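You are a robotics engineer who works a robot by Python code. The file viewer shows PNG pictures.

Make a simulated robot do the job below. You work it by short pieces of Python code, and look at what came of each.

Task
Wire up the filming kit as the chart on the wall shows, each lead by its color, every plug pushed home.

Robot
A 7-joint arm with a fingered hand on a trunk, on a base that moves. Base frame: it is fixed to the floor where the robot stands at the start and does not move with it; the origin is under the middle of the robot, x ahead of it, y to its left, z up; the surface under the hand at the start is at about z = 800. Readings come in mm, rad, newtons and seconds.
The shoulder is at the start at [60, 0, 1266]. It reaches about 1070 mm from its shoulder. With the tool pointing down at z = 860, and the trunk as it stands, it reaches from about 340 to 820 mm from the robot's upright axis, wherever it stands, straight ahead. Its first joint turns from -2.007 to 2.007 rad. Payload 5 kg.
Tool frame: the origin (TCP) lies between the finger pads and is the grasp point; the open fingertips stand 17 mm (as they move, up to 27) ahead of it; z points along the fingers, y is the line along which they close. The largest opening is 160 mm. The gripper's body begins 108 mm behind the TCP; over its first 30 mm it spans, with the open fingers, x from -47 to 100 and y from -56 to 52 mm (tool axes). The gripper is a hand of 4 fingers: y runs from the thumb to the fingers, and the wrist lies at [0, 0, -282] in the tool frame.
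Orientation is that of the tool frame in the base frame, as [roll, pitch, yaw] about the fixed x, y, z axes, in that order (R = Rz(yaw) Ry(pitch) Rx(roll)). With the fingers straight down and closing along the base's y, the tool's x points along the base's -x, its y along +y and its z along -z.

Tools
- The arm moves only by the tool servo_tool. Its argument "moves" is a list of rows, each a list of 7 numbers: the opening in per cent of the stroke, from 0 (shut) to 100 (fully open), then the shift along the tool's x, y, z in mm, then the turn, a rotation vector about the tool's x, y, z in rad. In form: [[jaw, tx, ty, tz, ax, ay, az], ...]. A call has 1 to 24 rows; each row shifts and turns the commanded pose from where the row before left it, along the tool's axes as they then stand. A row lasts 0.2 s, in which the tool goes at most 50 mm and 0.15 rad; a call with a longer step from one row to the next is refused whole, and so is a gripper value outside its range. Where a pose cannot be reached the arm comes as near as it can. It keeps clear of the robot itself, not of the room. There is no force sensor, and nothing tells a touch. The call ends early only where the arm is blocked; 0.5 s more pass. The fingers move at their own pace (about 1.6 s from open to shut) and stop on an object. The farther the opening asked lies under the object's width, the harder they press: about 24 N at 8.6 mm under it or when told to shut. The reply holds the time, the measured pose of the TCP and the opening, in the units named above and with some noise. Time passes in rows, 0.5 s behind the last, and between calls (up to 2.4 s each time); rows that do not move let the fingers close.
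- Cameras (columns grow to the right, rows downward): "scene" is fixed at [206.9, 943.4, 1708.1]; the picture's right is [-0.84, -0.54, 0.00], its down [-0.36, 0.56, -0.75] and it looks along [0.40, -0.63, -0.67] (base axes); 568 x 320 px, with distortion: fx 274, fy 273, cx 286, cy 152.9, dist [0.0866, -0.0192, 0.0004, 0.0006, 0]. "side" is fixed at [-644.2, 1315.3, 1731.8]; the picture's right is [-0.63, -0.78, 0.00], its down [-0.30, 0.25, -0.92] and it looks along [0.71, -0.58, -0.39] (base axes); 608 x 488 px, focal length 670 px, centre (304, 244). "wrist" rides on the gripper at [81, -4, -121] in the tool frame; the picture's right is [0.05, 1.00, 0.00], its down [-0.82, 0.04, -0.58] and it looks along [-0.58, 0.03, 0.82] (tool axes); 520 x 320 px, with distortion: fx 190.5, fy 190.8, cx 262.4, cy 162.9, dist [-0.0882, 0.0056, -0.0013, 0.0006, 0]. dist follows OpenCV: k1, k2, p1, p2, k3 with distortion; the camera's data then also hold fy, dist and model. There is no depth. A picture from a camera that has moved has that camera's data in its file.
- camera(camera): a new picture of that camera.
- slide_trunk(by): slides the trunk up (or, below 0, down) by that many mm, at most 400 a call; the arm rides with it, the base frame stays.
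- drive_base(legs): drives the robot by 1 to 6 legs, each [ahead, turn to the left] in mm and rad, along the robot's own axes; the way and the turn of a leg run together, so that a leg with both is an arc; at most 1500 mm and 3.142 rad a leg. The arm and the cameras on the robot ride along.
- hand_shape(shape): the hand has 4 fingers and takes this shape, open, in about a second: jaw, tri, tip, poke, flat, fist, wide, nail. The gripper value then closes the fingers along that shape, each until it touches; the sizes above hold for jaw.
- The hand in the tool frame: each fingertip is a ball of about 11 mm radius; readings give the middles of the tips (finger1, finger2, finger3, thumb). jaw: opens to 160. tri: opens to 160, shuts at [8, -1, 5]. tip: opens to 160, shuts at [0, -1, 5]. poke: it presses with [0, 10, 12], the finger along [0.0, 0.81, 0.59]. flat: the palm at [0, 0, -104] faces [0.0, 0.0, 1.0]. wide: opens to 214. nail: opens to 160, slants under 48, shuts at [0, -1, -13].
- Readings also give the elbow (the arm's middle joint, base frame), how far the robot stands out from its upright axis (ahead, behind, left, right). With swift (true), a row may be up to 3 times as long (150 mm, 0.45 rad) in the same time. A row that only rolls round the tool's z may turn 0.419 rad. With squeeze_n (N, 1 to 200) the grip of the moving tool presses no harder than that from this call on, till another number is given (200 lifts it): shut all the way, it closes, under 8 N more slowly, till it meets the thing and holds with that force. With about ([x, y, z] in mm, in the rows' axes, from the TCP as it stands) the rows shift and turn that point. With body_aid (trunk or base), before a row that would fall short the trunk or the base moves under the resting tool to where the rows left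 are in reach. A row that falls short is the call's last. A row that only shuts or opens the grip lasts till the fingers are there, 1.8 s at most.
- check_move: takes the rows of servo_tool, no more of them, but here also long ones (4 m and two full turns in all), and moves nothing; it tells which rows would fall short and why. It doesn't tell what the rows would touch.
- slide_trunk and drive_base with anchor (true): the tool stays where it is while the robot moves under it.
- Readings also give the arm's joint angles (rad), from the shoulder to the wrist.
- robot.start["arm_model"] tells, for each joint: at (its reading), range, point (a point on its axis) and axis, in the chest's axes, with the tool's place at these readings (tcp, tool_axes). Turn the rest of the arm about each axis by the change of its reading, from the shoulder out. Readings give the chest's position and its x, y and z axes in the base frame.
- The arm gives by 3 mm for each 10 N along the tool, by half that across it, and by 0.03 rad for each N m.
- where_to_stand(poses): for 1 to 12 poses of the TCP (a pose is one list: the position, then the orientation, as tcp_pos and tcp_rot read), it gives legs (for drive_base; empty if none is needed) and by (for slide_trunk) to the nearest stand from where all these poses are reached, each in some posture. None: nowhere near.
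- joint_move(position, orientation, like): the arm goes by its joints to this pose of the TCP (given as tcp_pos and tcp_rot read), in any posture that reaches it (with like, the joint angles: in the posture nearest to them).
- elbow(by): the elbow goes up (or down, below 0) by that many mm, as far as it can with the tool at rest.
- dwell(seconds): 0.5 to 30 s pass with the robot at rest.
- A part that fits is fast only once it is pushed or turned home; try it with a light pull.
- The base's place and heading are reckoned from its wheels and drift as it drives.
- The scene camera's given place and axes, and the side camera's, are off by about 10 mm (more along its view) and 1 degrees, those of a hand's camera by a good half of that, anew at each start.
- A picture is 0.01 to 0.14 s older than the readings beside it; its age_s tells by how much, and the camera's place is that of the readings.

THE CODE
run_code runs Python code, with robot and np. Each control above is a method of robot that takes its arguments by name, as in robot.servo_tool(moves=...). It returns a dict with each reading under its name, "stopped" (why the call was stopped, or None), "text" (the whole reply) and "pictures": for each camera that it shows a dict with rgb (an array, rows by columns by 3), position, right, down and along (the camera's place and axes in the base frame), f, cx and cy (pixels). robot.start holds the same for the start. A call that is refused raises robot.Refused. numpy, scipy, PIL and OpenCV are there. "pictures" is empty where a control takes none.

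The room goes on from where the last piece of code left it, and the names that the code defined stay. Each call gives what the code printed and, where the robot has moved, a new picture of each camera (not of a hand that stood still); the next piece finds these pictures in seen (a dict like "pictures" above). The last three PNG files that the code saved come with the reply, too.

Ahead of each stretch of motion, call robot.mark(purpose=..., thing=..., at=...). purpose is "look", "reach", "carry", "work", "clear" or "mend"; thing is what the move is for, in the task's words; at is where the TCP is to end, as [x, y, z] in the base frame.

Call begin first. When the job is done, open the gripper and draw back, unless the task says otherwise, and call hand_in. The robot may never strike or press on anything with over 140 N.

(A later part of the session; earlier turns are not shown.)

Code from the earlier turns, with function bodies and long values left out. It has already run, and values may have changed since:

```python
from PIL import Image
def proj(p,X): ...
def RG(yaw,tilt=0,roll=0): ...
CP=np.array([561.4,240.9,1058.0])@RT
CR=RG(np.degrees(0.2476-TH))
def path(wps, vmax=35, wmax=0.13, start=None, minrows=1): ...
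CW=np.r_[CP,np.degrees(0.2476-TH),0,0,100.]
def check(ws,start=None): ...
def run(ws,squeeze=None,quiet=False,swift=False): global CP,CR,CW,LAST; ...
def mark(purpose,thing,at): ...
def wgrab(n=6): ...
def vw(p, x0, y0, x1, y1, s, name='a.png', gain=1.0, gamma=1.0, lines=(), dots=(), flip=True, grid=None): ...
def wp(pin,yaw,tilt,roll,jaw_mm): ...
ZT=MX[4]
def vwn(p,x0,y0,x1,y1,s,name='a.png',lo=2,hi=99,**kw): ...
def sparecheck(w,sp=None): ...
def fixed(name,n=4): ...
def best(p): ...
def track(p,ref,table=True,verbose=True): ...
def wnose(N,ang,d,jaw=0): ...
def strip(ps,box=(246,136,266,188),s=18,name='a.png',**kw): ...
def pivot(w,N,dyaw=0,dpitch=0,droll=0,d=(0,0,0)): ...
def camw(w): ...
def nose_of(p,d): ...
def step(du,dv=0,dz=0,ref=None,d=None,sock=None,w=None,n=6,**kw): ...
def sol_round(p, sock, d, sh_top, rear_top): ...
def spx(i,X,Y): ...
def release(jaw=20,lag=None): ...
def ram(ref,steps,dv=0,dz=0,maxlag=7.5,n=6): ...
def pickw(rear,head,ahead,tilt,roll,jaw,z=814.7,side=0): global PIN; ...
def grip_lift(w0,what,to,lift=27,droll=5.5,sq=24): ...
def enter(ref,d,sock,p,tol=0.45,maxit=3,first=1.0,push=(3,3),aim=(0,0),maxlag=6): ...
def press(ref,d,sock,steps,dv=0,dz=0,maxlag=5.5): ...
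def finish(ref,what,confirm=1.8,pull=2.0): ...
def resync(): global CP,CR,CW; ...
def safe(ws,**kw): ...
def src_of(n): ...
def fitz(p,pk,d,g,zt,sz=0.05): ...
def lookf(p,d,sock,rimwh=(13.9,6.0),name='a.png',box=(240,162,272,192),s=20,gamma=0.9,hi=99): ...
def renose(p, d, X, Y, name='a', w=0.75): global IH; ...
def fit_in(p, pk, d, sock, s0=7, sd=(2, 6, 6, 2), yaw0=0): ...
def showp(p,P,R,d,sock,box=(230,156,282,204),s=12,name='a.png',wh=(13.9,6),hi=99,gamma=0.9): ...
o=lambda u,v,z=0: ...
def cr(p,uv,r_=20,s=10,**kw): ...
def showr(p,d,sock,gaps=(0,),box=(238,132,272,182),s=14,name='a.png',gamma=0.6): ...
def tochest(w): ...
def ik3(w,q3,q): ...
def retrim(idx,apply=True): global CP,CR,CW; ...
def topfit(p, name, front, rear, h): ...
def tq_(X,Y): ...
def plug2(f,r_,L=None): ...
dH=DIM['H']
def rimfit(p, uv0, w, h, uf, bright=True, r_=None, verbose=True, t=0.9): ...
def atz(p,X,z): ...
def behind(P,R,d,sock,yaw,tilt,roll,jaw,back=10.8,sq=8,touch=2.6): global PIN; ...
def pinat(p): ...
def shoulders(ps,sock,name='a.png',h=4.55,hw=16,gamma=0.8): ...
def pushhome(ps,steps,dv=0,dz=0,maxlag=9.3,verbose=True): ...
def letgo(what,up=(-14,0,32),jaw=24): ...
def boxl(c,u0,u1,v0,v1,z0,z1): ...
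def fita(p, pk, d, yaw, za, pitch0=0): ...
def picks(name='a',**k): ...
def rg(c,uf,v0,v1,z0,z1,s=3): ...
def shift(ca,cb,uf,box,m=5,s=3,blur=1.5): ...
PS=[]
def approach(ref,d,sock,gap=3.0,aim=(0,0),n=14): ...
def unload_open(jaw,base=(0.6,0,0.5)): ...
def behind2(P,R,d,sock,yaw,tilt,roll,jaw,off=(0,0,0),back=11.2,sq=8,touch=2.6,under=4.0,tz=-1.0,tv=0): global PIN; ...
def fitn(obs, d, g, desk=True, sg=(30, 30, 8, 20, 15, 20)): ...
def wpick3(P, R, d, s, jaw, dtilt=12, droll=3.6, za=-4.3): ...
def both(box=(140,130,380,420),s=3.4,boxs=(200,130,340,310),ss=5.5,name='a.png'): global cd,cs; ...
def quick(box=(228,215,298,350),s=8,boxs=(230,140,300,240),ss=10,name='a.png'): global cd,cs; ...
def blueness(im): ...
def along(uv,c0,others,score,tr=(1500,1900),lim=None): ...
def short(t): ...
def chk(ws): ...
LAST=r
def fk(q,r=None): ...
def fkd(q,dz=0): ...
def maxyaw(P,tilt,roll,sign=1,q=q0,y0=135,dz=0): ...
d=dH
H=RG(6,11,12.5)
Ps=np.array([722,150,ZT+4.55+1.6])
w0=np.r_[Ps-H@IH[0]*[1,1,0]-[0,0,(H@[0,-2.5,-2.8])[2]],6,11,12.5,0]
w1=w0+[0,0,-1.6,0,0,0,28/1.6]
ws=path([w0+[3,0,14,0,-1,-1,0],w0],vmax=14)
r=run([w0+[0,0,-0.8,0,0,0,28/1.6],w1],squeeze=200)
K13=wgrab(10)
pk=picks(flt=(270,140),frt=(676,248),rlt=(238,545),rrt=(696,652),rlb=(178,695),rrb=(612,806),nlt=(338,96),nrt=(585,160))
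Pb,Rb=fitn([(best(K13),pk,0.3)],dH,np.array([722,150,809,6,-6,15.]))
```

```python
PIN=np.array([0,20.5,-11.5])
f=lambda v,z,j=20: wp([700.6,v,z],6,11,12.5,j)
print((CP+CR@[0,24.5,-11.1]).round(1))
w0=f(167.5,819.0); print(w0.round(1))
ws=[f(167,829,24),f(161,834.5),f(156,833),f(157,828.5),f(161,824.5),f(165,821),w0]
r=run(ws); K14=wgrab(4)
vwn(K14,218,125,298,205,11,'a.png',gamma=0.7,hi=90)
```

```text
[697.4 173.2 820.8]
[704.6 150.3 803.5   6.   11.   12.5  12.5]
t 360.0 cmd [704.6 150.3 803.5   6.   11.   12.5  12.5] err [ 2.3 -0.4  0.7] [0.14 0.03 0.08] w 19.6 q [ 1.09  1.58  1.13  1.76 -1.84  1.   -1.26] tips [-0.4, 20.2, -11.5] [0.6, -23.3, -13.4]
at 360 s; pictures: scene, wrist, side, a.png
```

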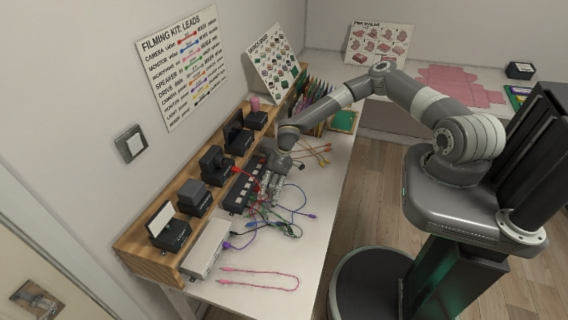

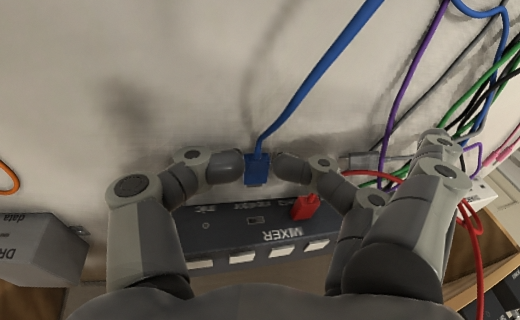

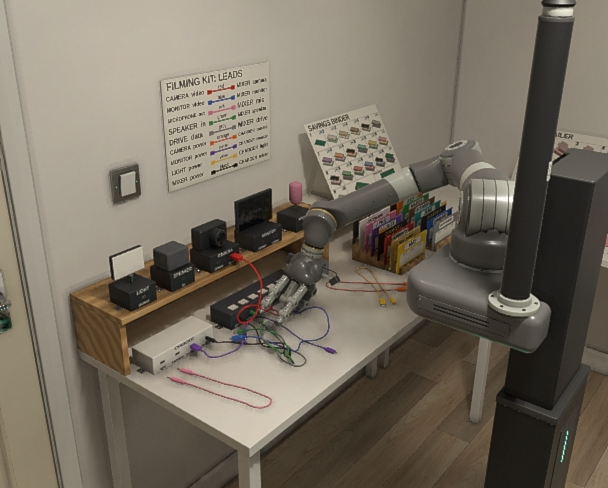

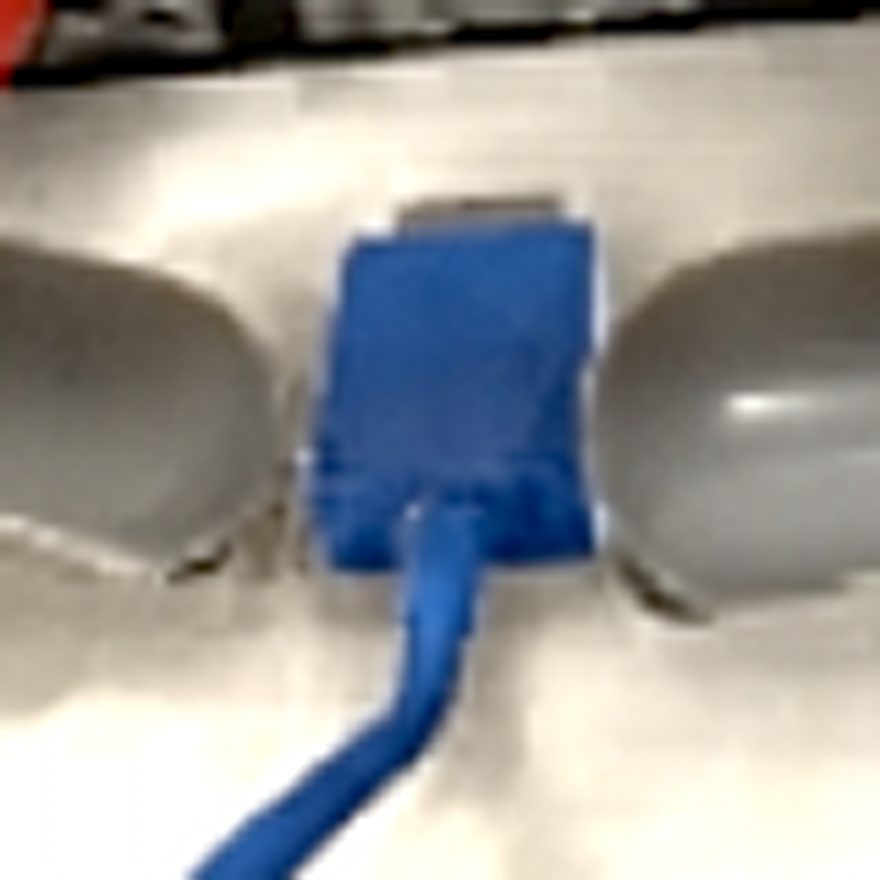

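```python
w1=w0+[0,-1,0,0,0,0,0]; w1[6]=0
run([w1],squeeze=5)
mark('carry','blue lead plug to MIXER monitor',[746,153,822])
ws=[w1+[a,b,c_,0,0,0,0] for a,b,c_ in [(0,0,5),(2,0.5,13),(9,1,21),(18,2,24),(22,2,22)]]
r=run(ws,squeeze=24); print(r['fingertips'])
W2=wgrab(14); best(W2); vwn(W2,228,135,290,215,12,'a.png',gamma=0.7)
```

```text
t 360.7 cmd [704.6 149.3 803.5   6.   11.   12.5   0. ] err [ 1.3  1.  -0. ] [0.25 0.04 0.1 ] w 14.3 q [ 1.1   1.6   1.14  1.76 -1.86  1.02 -1.27] tips [0.2, 17.5, -12.1] [-0.1, -20.0, -14.1]
t 362.2 cmd [726.6 151.3 825.5   6.   11.   12.5   0. ] err [ 2.8  0.9 -1. ] [0.14 0.03 0.08] w 12.1 q [ 1.06  1.57  1.16  1.7  -1.8   1.04 -1.31] tips [-0.3, 16.7, -11.0] [0.3, -20.6, -13.0]
[[30.3, 106.9, -1.6], [-0.3, 16.7, -11.0], [-30.1, 108.4, -2.4], [0.3, -20.6, -13.0]]
at 362 s; pictures: scene, wrist, side, a.png
```

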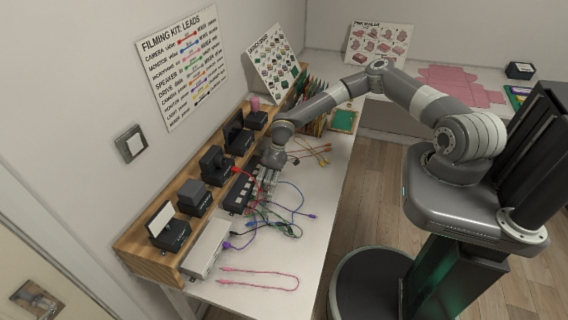

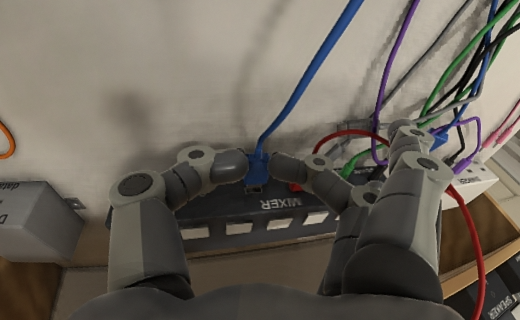

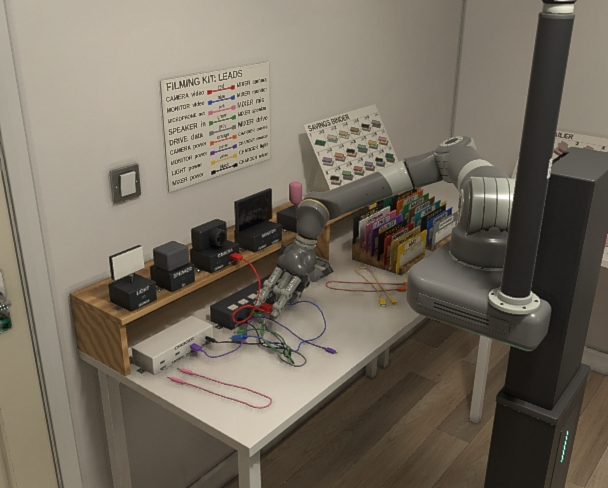

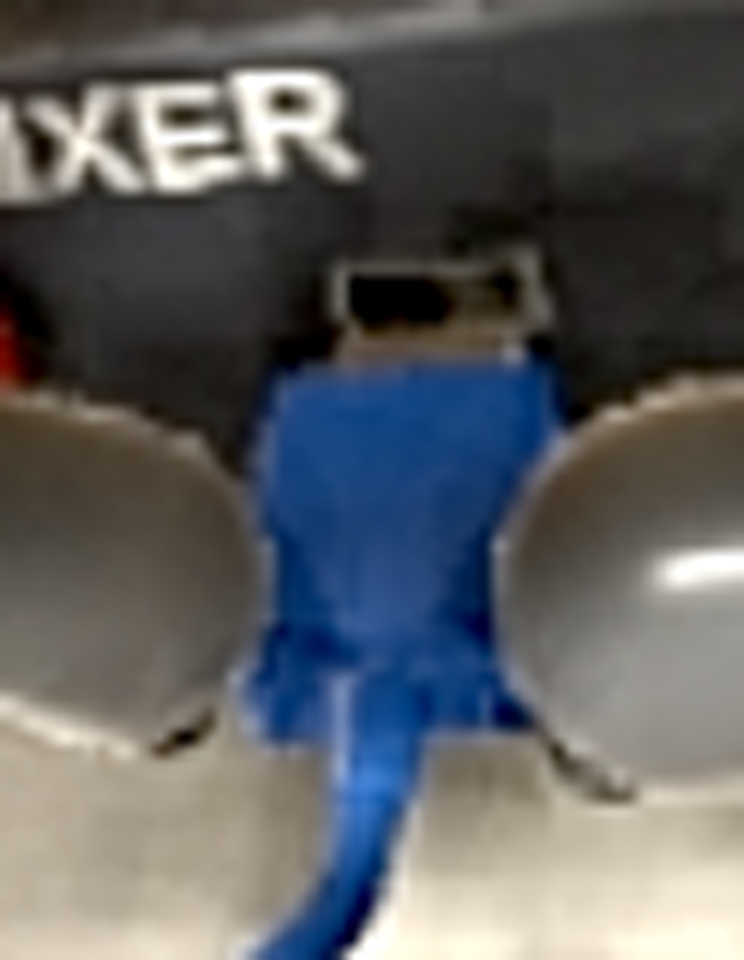

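```python
W2=wgrab(24); c=best(W2); ref=W2; PS.clear()
q=dict(W2); q['img']=np.repeat(W2['img'][...,2:3],3,2)
a=vwn(W2,232,142,280,202,16,'a.png',gamma=0.7); b=vwn(q,232,142,280,202,16,None,gamma=1,lo=15,hi=80); Image.fromarray(np.hstack([a,b])).save('a.png')
sock=rimfit(W2,np.array([253.0,190.0]),15.8,6.3,774.8); print(W2['TP']-W2['CP'])
```

```text
socket [774.87 152.49 824.1 ] size [16.25  6.61] score 13.9
[ 1.384  0.434 -0.521]
at 362 s; pictures: a.png
```

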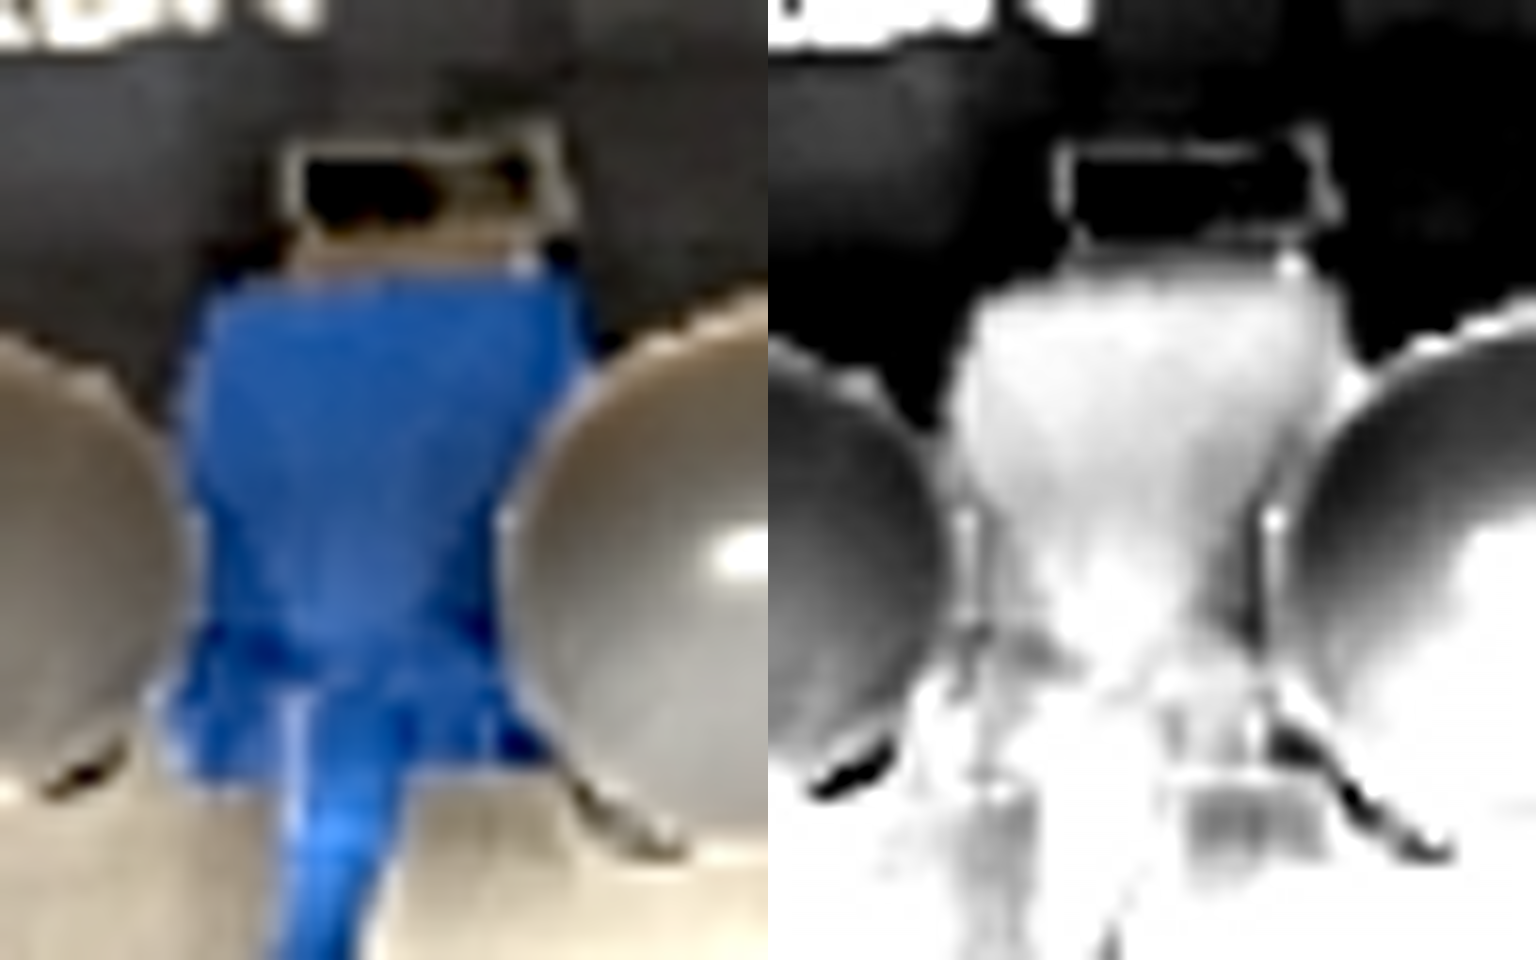

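```python
pk=picks(flt=(205,288),frt=(578,260),rlb=(180,784),rrb=(556,764),rlt=(156,655),nlt=(312,240),nrt=(522,226))
y=fita(W2,pk,d,4,-2.6,pitch0=-2); print(y.round(1), nose_of(W2,d)-sock)
lookf(W2,d,sock,(16,6.4),box=(232,142,280,202),s=14,gamma=0.7)
for yw in (4,6):
    w=wnose([776.8,sock[1],sock[2]],[yw,0,0],d); print(w.round(1),sparecheck(w,[[30,95,4.5]]*2+[[-30,95,4.5]]))
```

```text
IH [-27.66  -3.43   2.55] hand ang [ 3.  11.1 10.7] cost 14.7 fat -0.06
[755.9 150.7 827.    3.1  -0.2   1.9] [-9.675 -1.311  2.85 ]
[739.6 152.4 822.    7.   11.1  10.7   0. ] [array([758.4, 248.4, 840.9]), array([699.7, 243.4, 829.5])]
[739.6 151.1 822.    9.   11.1  10.7   0. ] [array([755.1, 247.7, 840.9]), array([696.6, 240.7, 829.5])]
at 362 s; pictures: a.png
```

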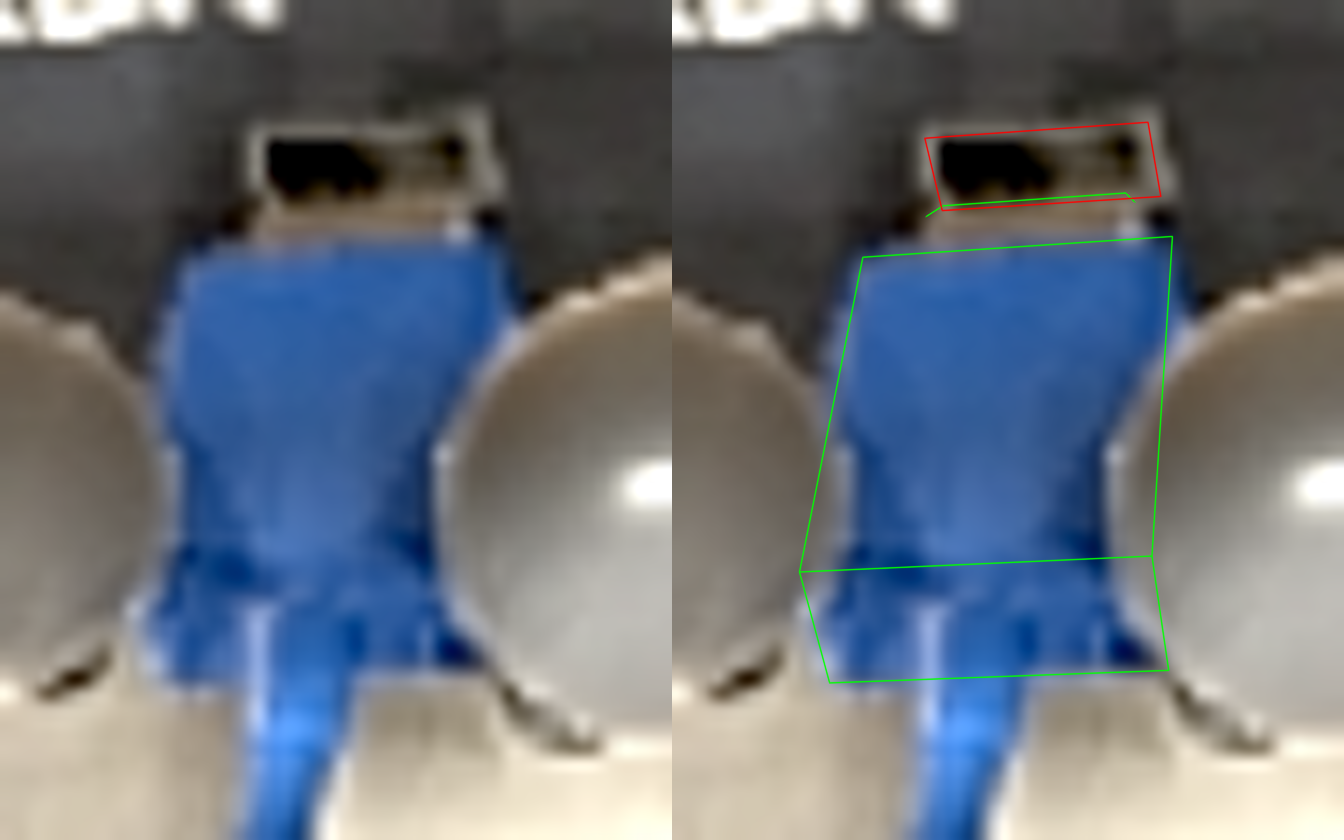

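```python
mark('work','blue lead plug into MIXER monitor',[746,152,822])
off=W2['TP']-W2['CP']
wt=wnose(sock+[-2.5,0,0.1],[3,0,0.5],d)-np.r_[off,0,0,0,0]; print(wt.round(1))
p1=step(0,ref=ref,d=d,sock=sock,w=[CW+(wt-CW)*np.array([0.5,1,1,1,1,1,1]),wt],n=14); print(LAST['fingertips'])
lookf(p1,d,sock,(16,6.4),box=(232,152,280,202),s=14,gamma=0.7)
```

```text
[733.8 152.6 822.6   6.   11.1  11.2   0. ]
lag [-0.18 -0.67 -0.78] rot [ 0.14 -0.05  0.17] nose-sock [-4.07 -1.   -0.12] w 11.1 [-0.3, 16.7, -11.0] [0.3, -20.6, -13.0]
[[30.0, 99.7, 2.3], [-0.3, 16.7, -11.0], [-29.9, 106.2, 0.5], [0.3, -20.6, -13.0]]
at 363 s; pictures: scene, wrist, side, a.png
```

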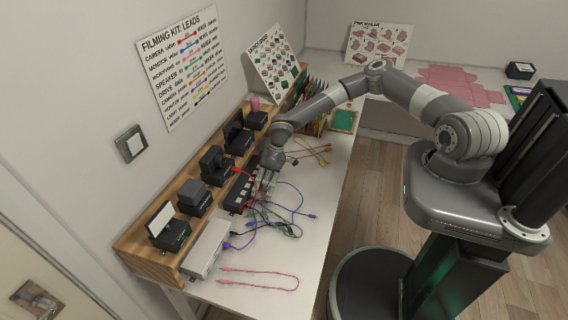

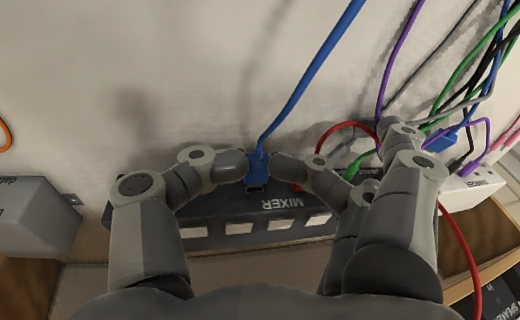

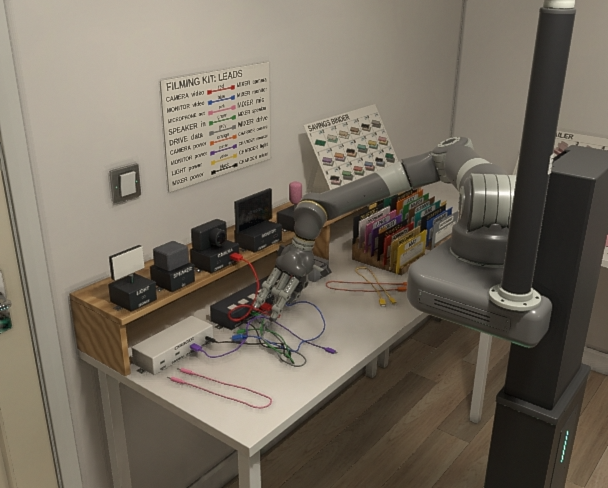

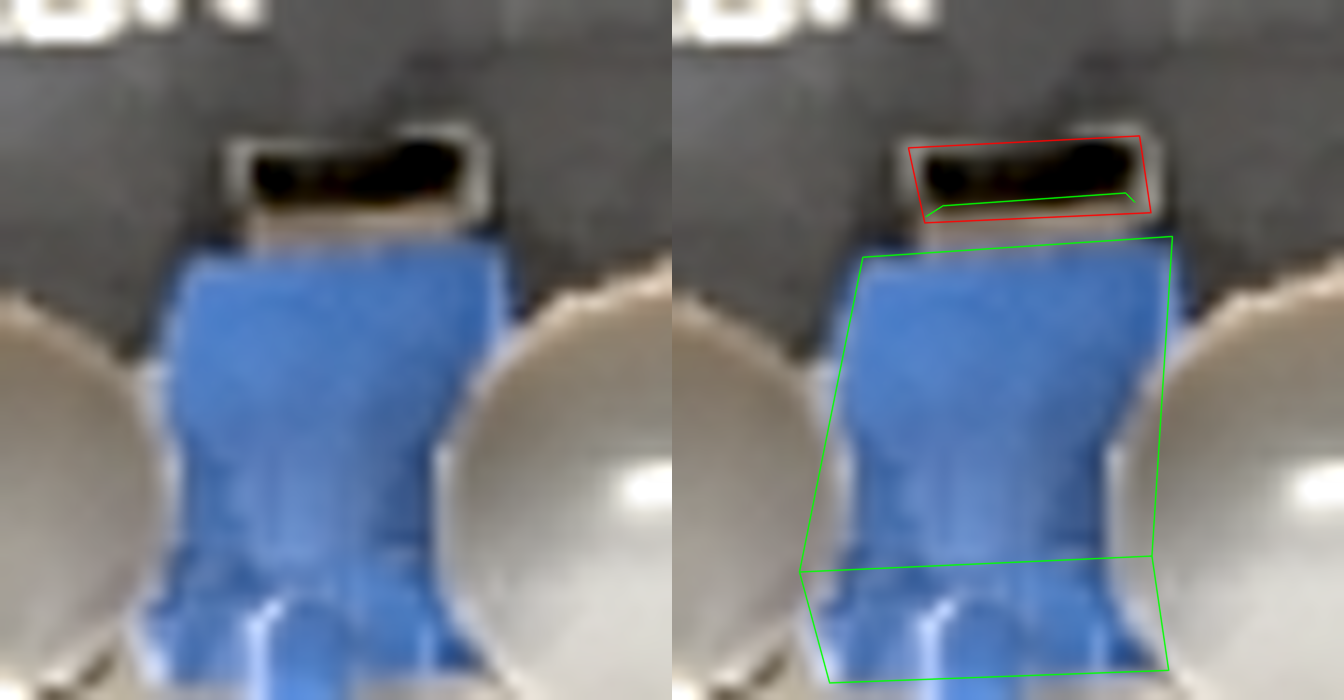

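```python
p2=step(0,ref=ref,d=d,sock=sock,w=[CW+[2.2,1.0,0.3,0,0,0,0],CW+[5.2,1.0,0.3,0,0,0,0]],n=12)
lookf(p2,d,sock,(16,6.4),box=(232,152,280,202),s=14,gamma=0.7)
```

```text
lag [-1.47 -1.17 -0.63] rot [ 0.12 -0.   -0.07] nose-sock [-0.16 -0.66  0.29] w 9.3 [-0.3, 16.7, -11.0] [0.3, -20.6, -13.0]
at 364 s; pictures: scene, wrist, side, a.png
```

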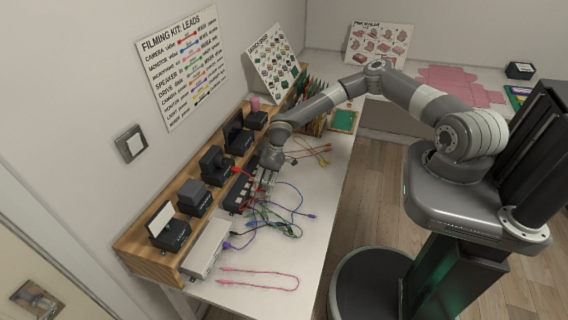

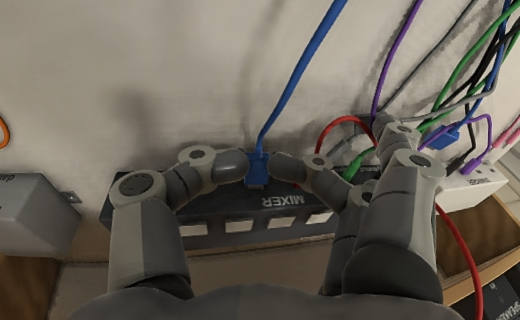

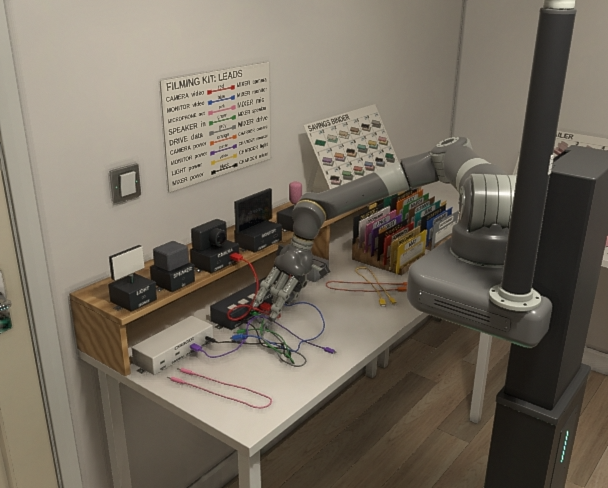

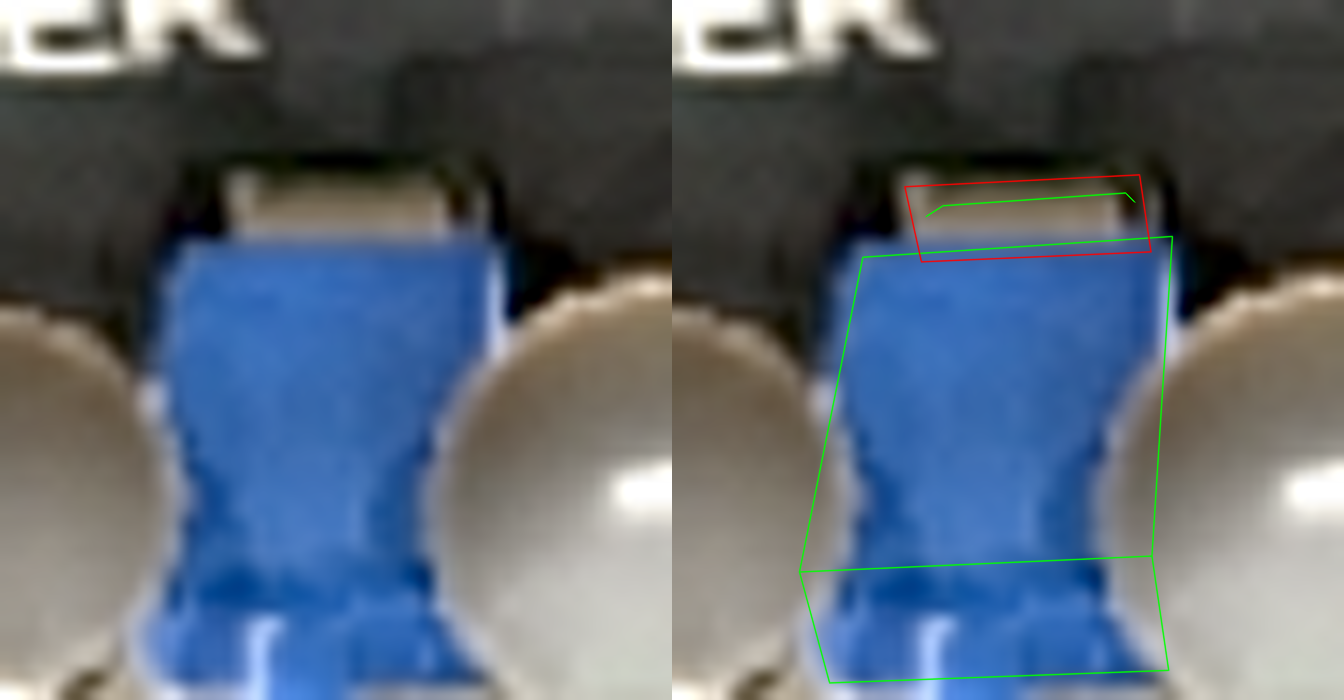

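```python
p3=step(2.8,0,-0.3,ref,d,sock,n=12)
strip([p2,p3],box=(232,152,280,202),s=14,hi=99,gamma=0.7); shoulders([p1,p2,p3],sock,name='b.png')
```

```text
lag [-1.26 -1.15 -0.7 ] rot [ 0.02  0.09 -0.2 ] nose-sock [ 2.86 -0.71 -0.14] w 8.9 [-0.5, 16.4, -9.9] [-0.1, -19.1, -12.9]
at 365 s; pictures: scene, wrist, side, a.png, b.png
```

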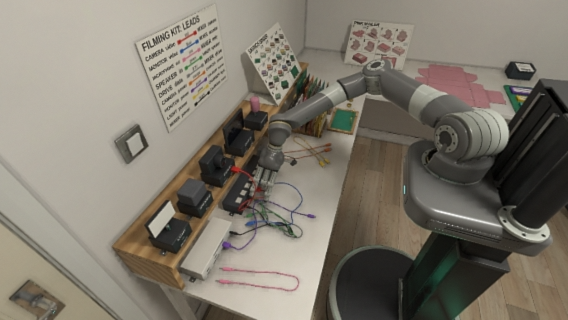

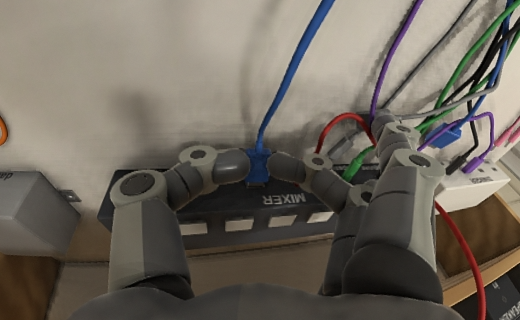

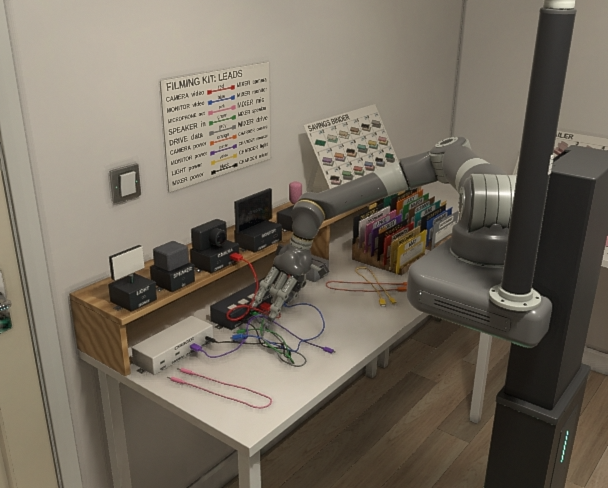

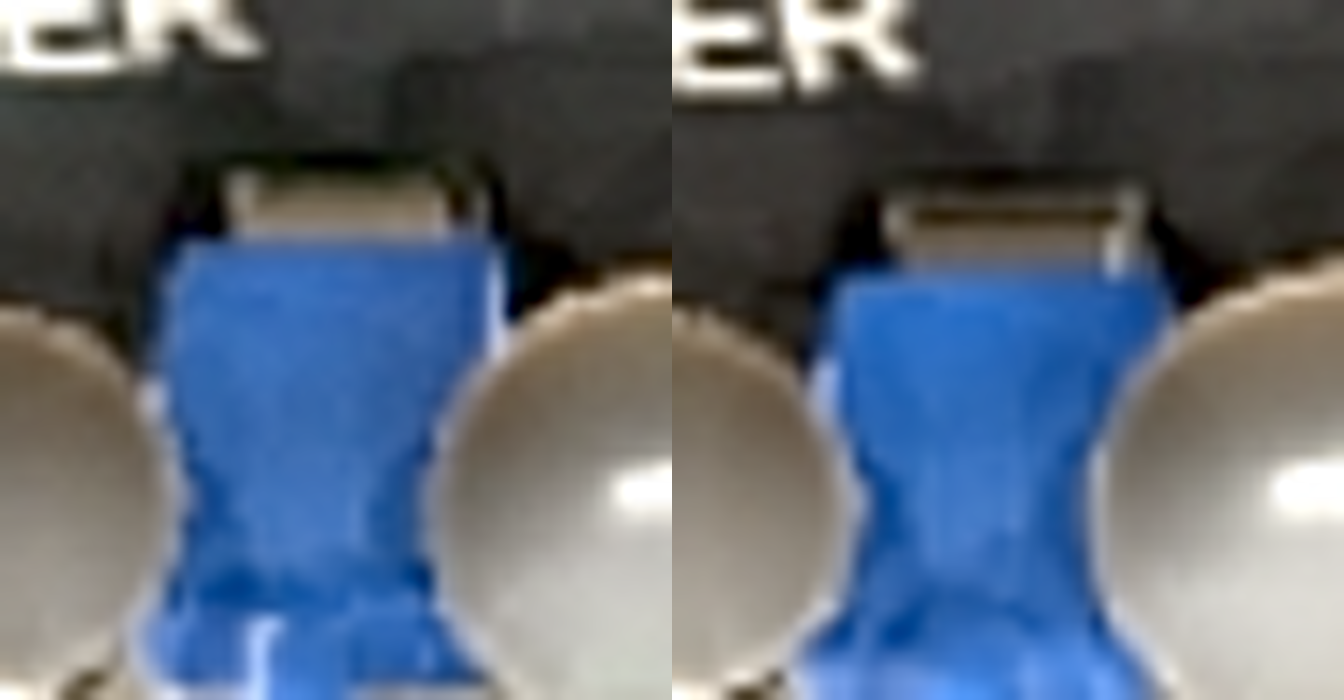

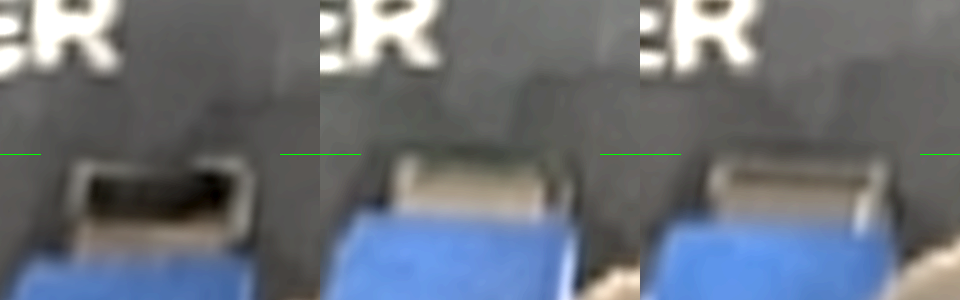

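```python
p3=wgrab(24); track(p3,ref); print(LAST['fingertips'])
vwn(p3,232,138,282,198,17,'a.png',gamma=0.7)
```

```text
track [-1.07 -1.09 -0.66] [ 0.04  0.06 -0.19] sd [0.13 0.1  0.1 ] n 9 34 res 0.12
[[29.9, 97.1, 4.4], [-0.5, 16.4, -9.9], [-29.1, 107.9, -2.1], [-0.1, -19.1, -12.9]]
at 365 s; pictures: a.png
```

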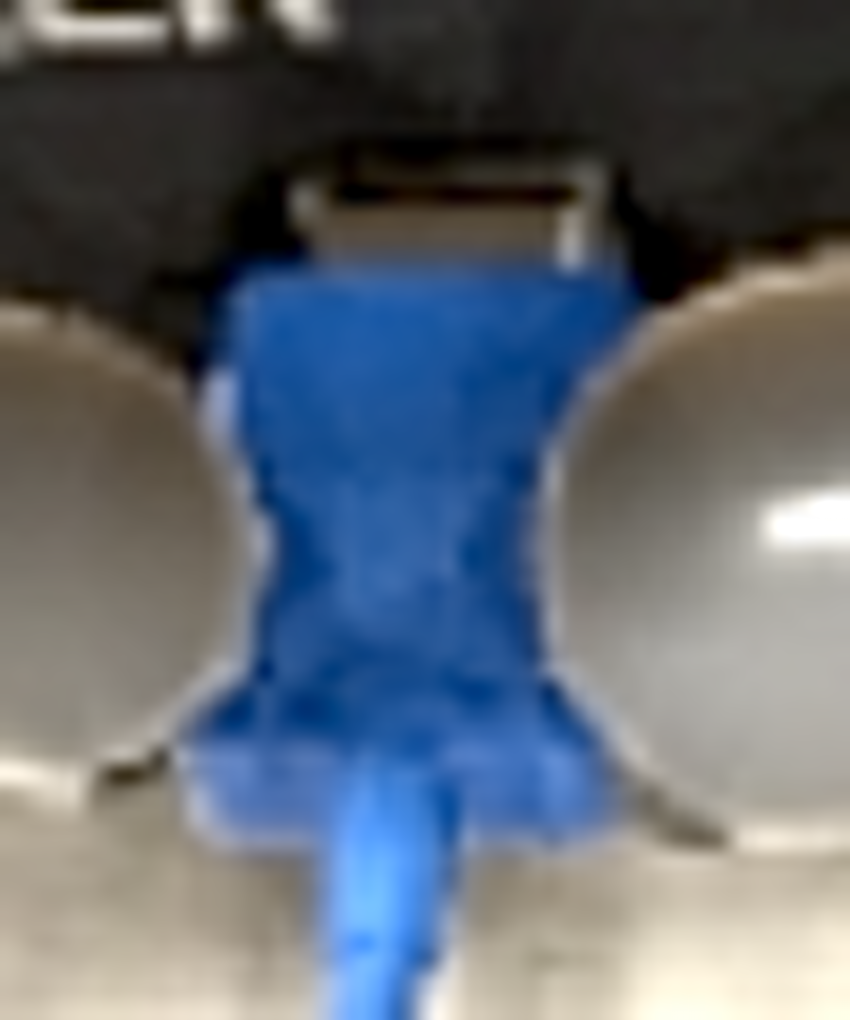

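```python
pk=picks(flt=(222,268),frt=(630,268),rlt=(182,742),rrt=(618,745),rlb=(200,840),rrb=(612,838),nlt=(325,208),nrt=(572,204))
y=fita(p3,pk,d,4,-2.8,pitch0=0); print(y.round(1), (nose_of(p3,d)-sock).round(2))
lookf(p3,d,sock,(16,6.4),box=(232,138,282,198),s=13,gamma=0.7)
vw(p3,300,100,480,260,7,'b.png',gamma=0.7); print([(p3['TP']+p3['TR']@t).round(1) for t in p3['tips']])
```

```text
IH [-21.79  -2.07  -0.98] hand ang [0.9 4.8 5.5] cost 28.3 fat -0.01
[762.1 151.6 826.6   3.7   6.1   5.8] [-3.51 -0.27  3.48]
[array([702.6, 246.3, 831. ]), array([737.9, 166.5, 834.8]), array([758.2, 259.2, 850.4]), array([740.5, 131.2, 830.7])]
at 365 s; pictures: a.png, b.png
```

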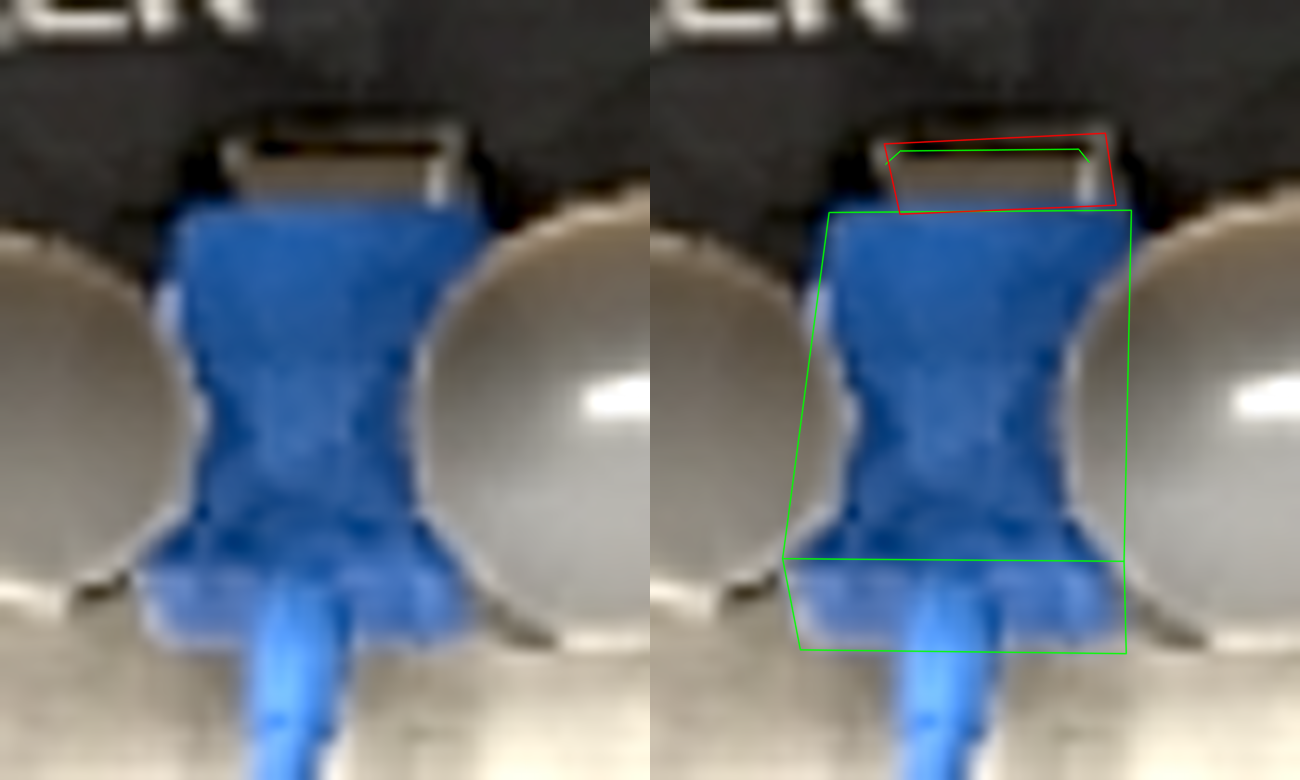

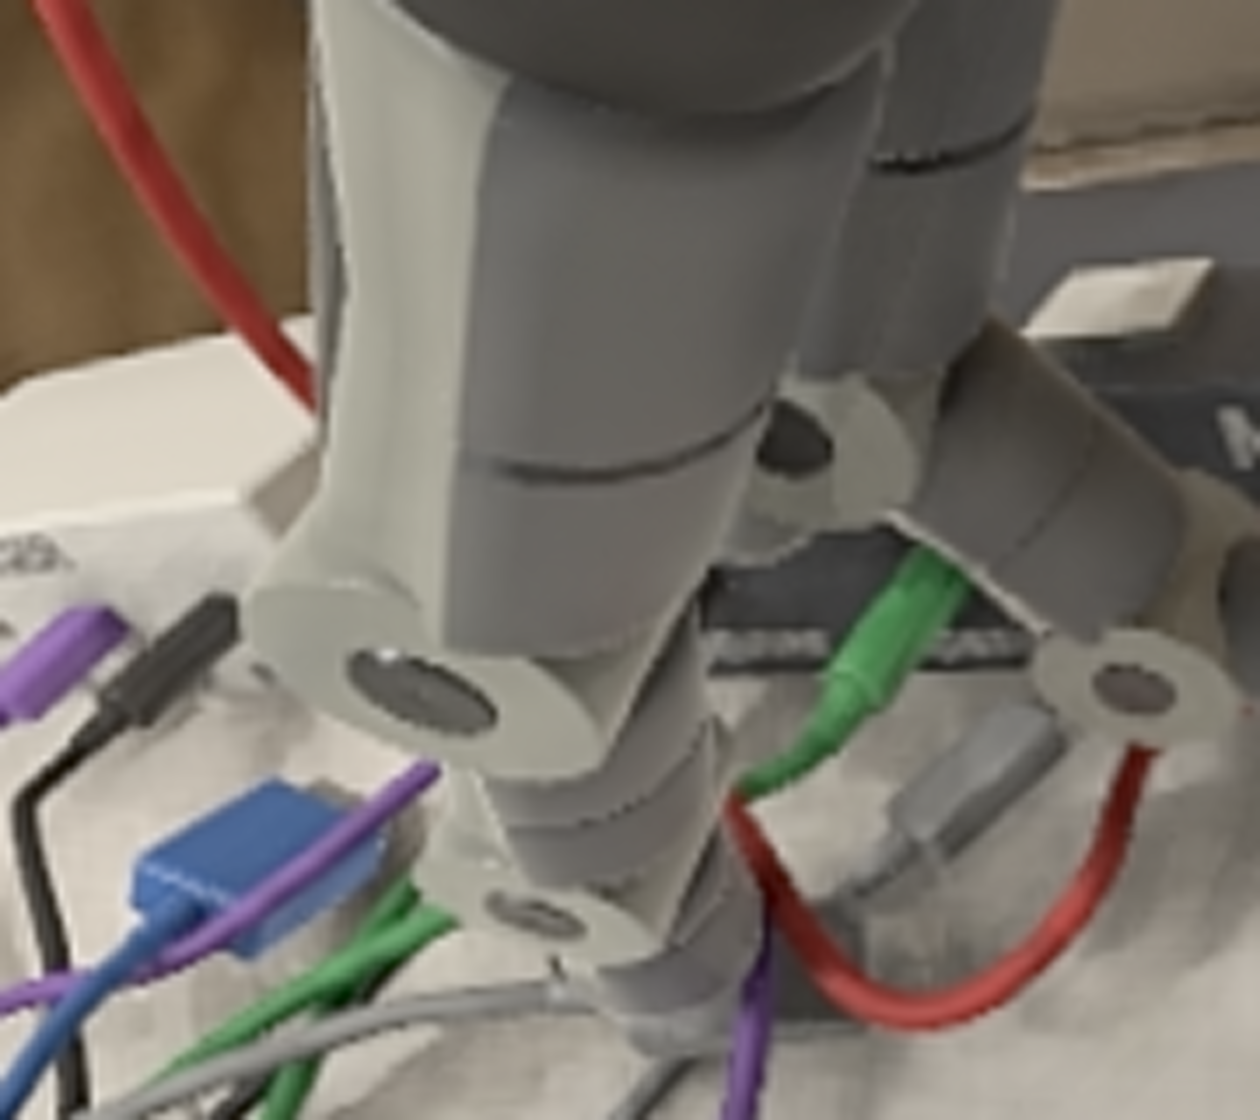

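```python
P,R=fit_in(p3,pk,d,sock,s0=9.3,sd=(0.4,8,10,8),yaw0=3)
t=p3['TR'].T@(P-p3['TP']); a=p3['TR'].T@R[:,0]; print('axis at nails',(t-a*t[0]/a[0]).round(1),'shoulder',t.round(1))
showp(p3,P,R,d,sock,box=(232,138,282,198),s=13,wh=(16,6.4),gamma=0.7)
cd=fixed('side',16); cs=fixed('scene',16)
q=proj(cd,sock); q2=proj(cs,sock); print(q,q2)
Image.fromarray(np.hstack([vw(cd,q[0]-25,q[1]-20,q[0]+25,q[1]+30,14,None,flip=False,gamma=0.6),vw(cs,q2[0]-25,q2[1]-20,q2[0]+25,q2[1]+30,14,None,flip=False,gamma=0.6)])).save('b.png')
```

```text
gap 8.9 yaw 3.1 pitch 8.0 roll 5.5 [0.55 0.51 0.47] cost 28.4 rear [737.3 151.  819.3]
axis at nails [ 0.  -1.7  1.8] shoulder [-25.1  -2.2   3. ]
[272.654 298.756] [257.691 179.924]
at 365 s; pictures: a.png, b.png
```

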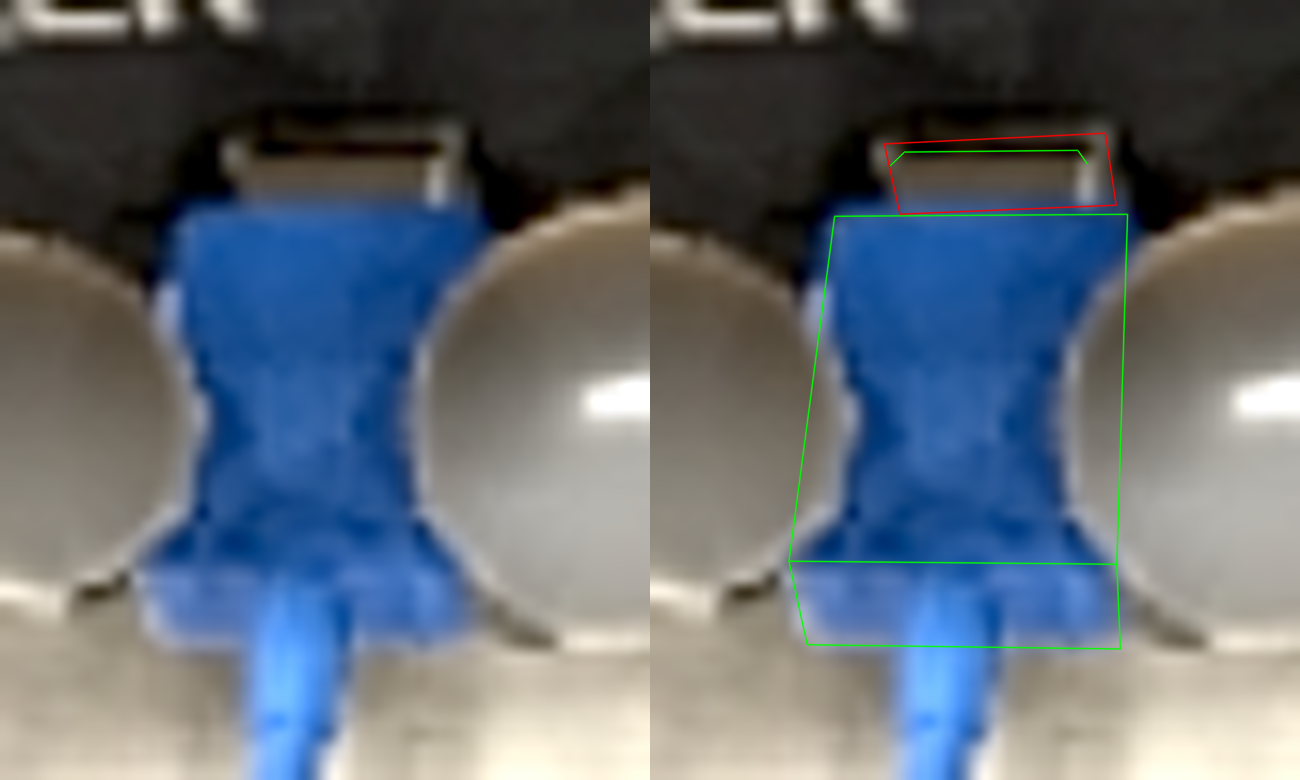

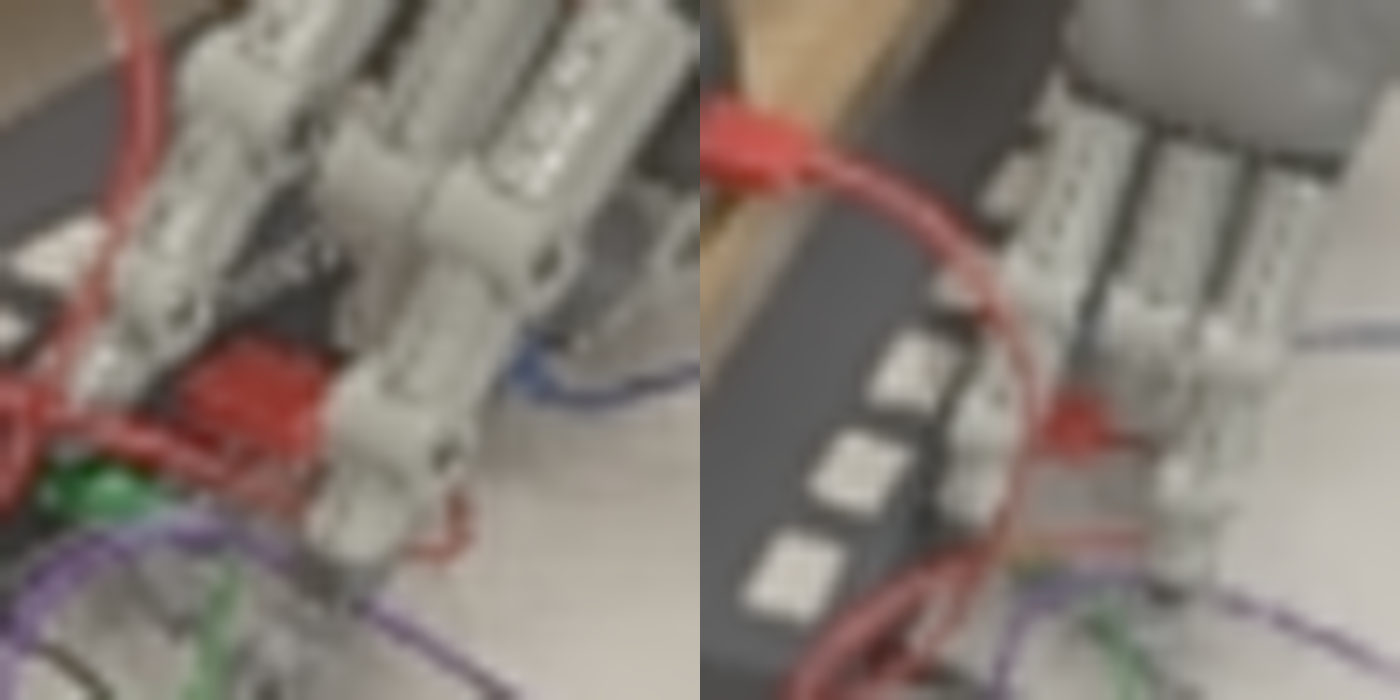

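```python
IH=(p3['TR'].T@(P-p3['TP']),p3['TR'].T@R)
N=sock-(p3['TP']-p3['CP'])
wt=pivot(CW,N,dyaw=0,dpitch=-6,droll=-3.5,d=(0.3,0,0)); print(wt.round(1))
p4=step(0,ref=ref,d=d,sock=sock,w=[(CW+wt)/2,wt],n=16); print(LAST['fingertips'])
lookf(p4,d,sock,(16,6.4),box=(232,138,282,198),s=13,gamma=0.7); shoulders([p2,p3,p4],sock,name='b.png')
```

```text
[742.1 153.5 826.2   5.1   4.7   8.3   0. ]
lag [-1.4  -1.19 -0.21] rot [ 0.14  0.13 -0.28] nose-sock [0.38 0.45 0.87] w 7.5 [0.3, 15.9, -10.1] [-0.1, -19.1, -12.9]
[[30.4, 96.6, 3.4], [0.3, 15.9, -10.1], [-29.1, 107.9, -2.1], [-0.1, -19.1, -12.9]]
at 366 s; pictures: scene, wrist, side, a.png, b.png
```

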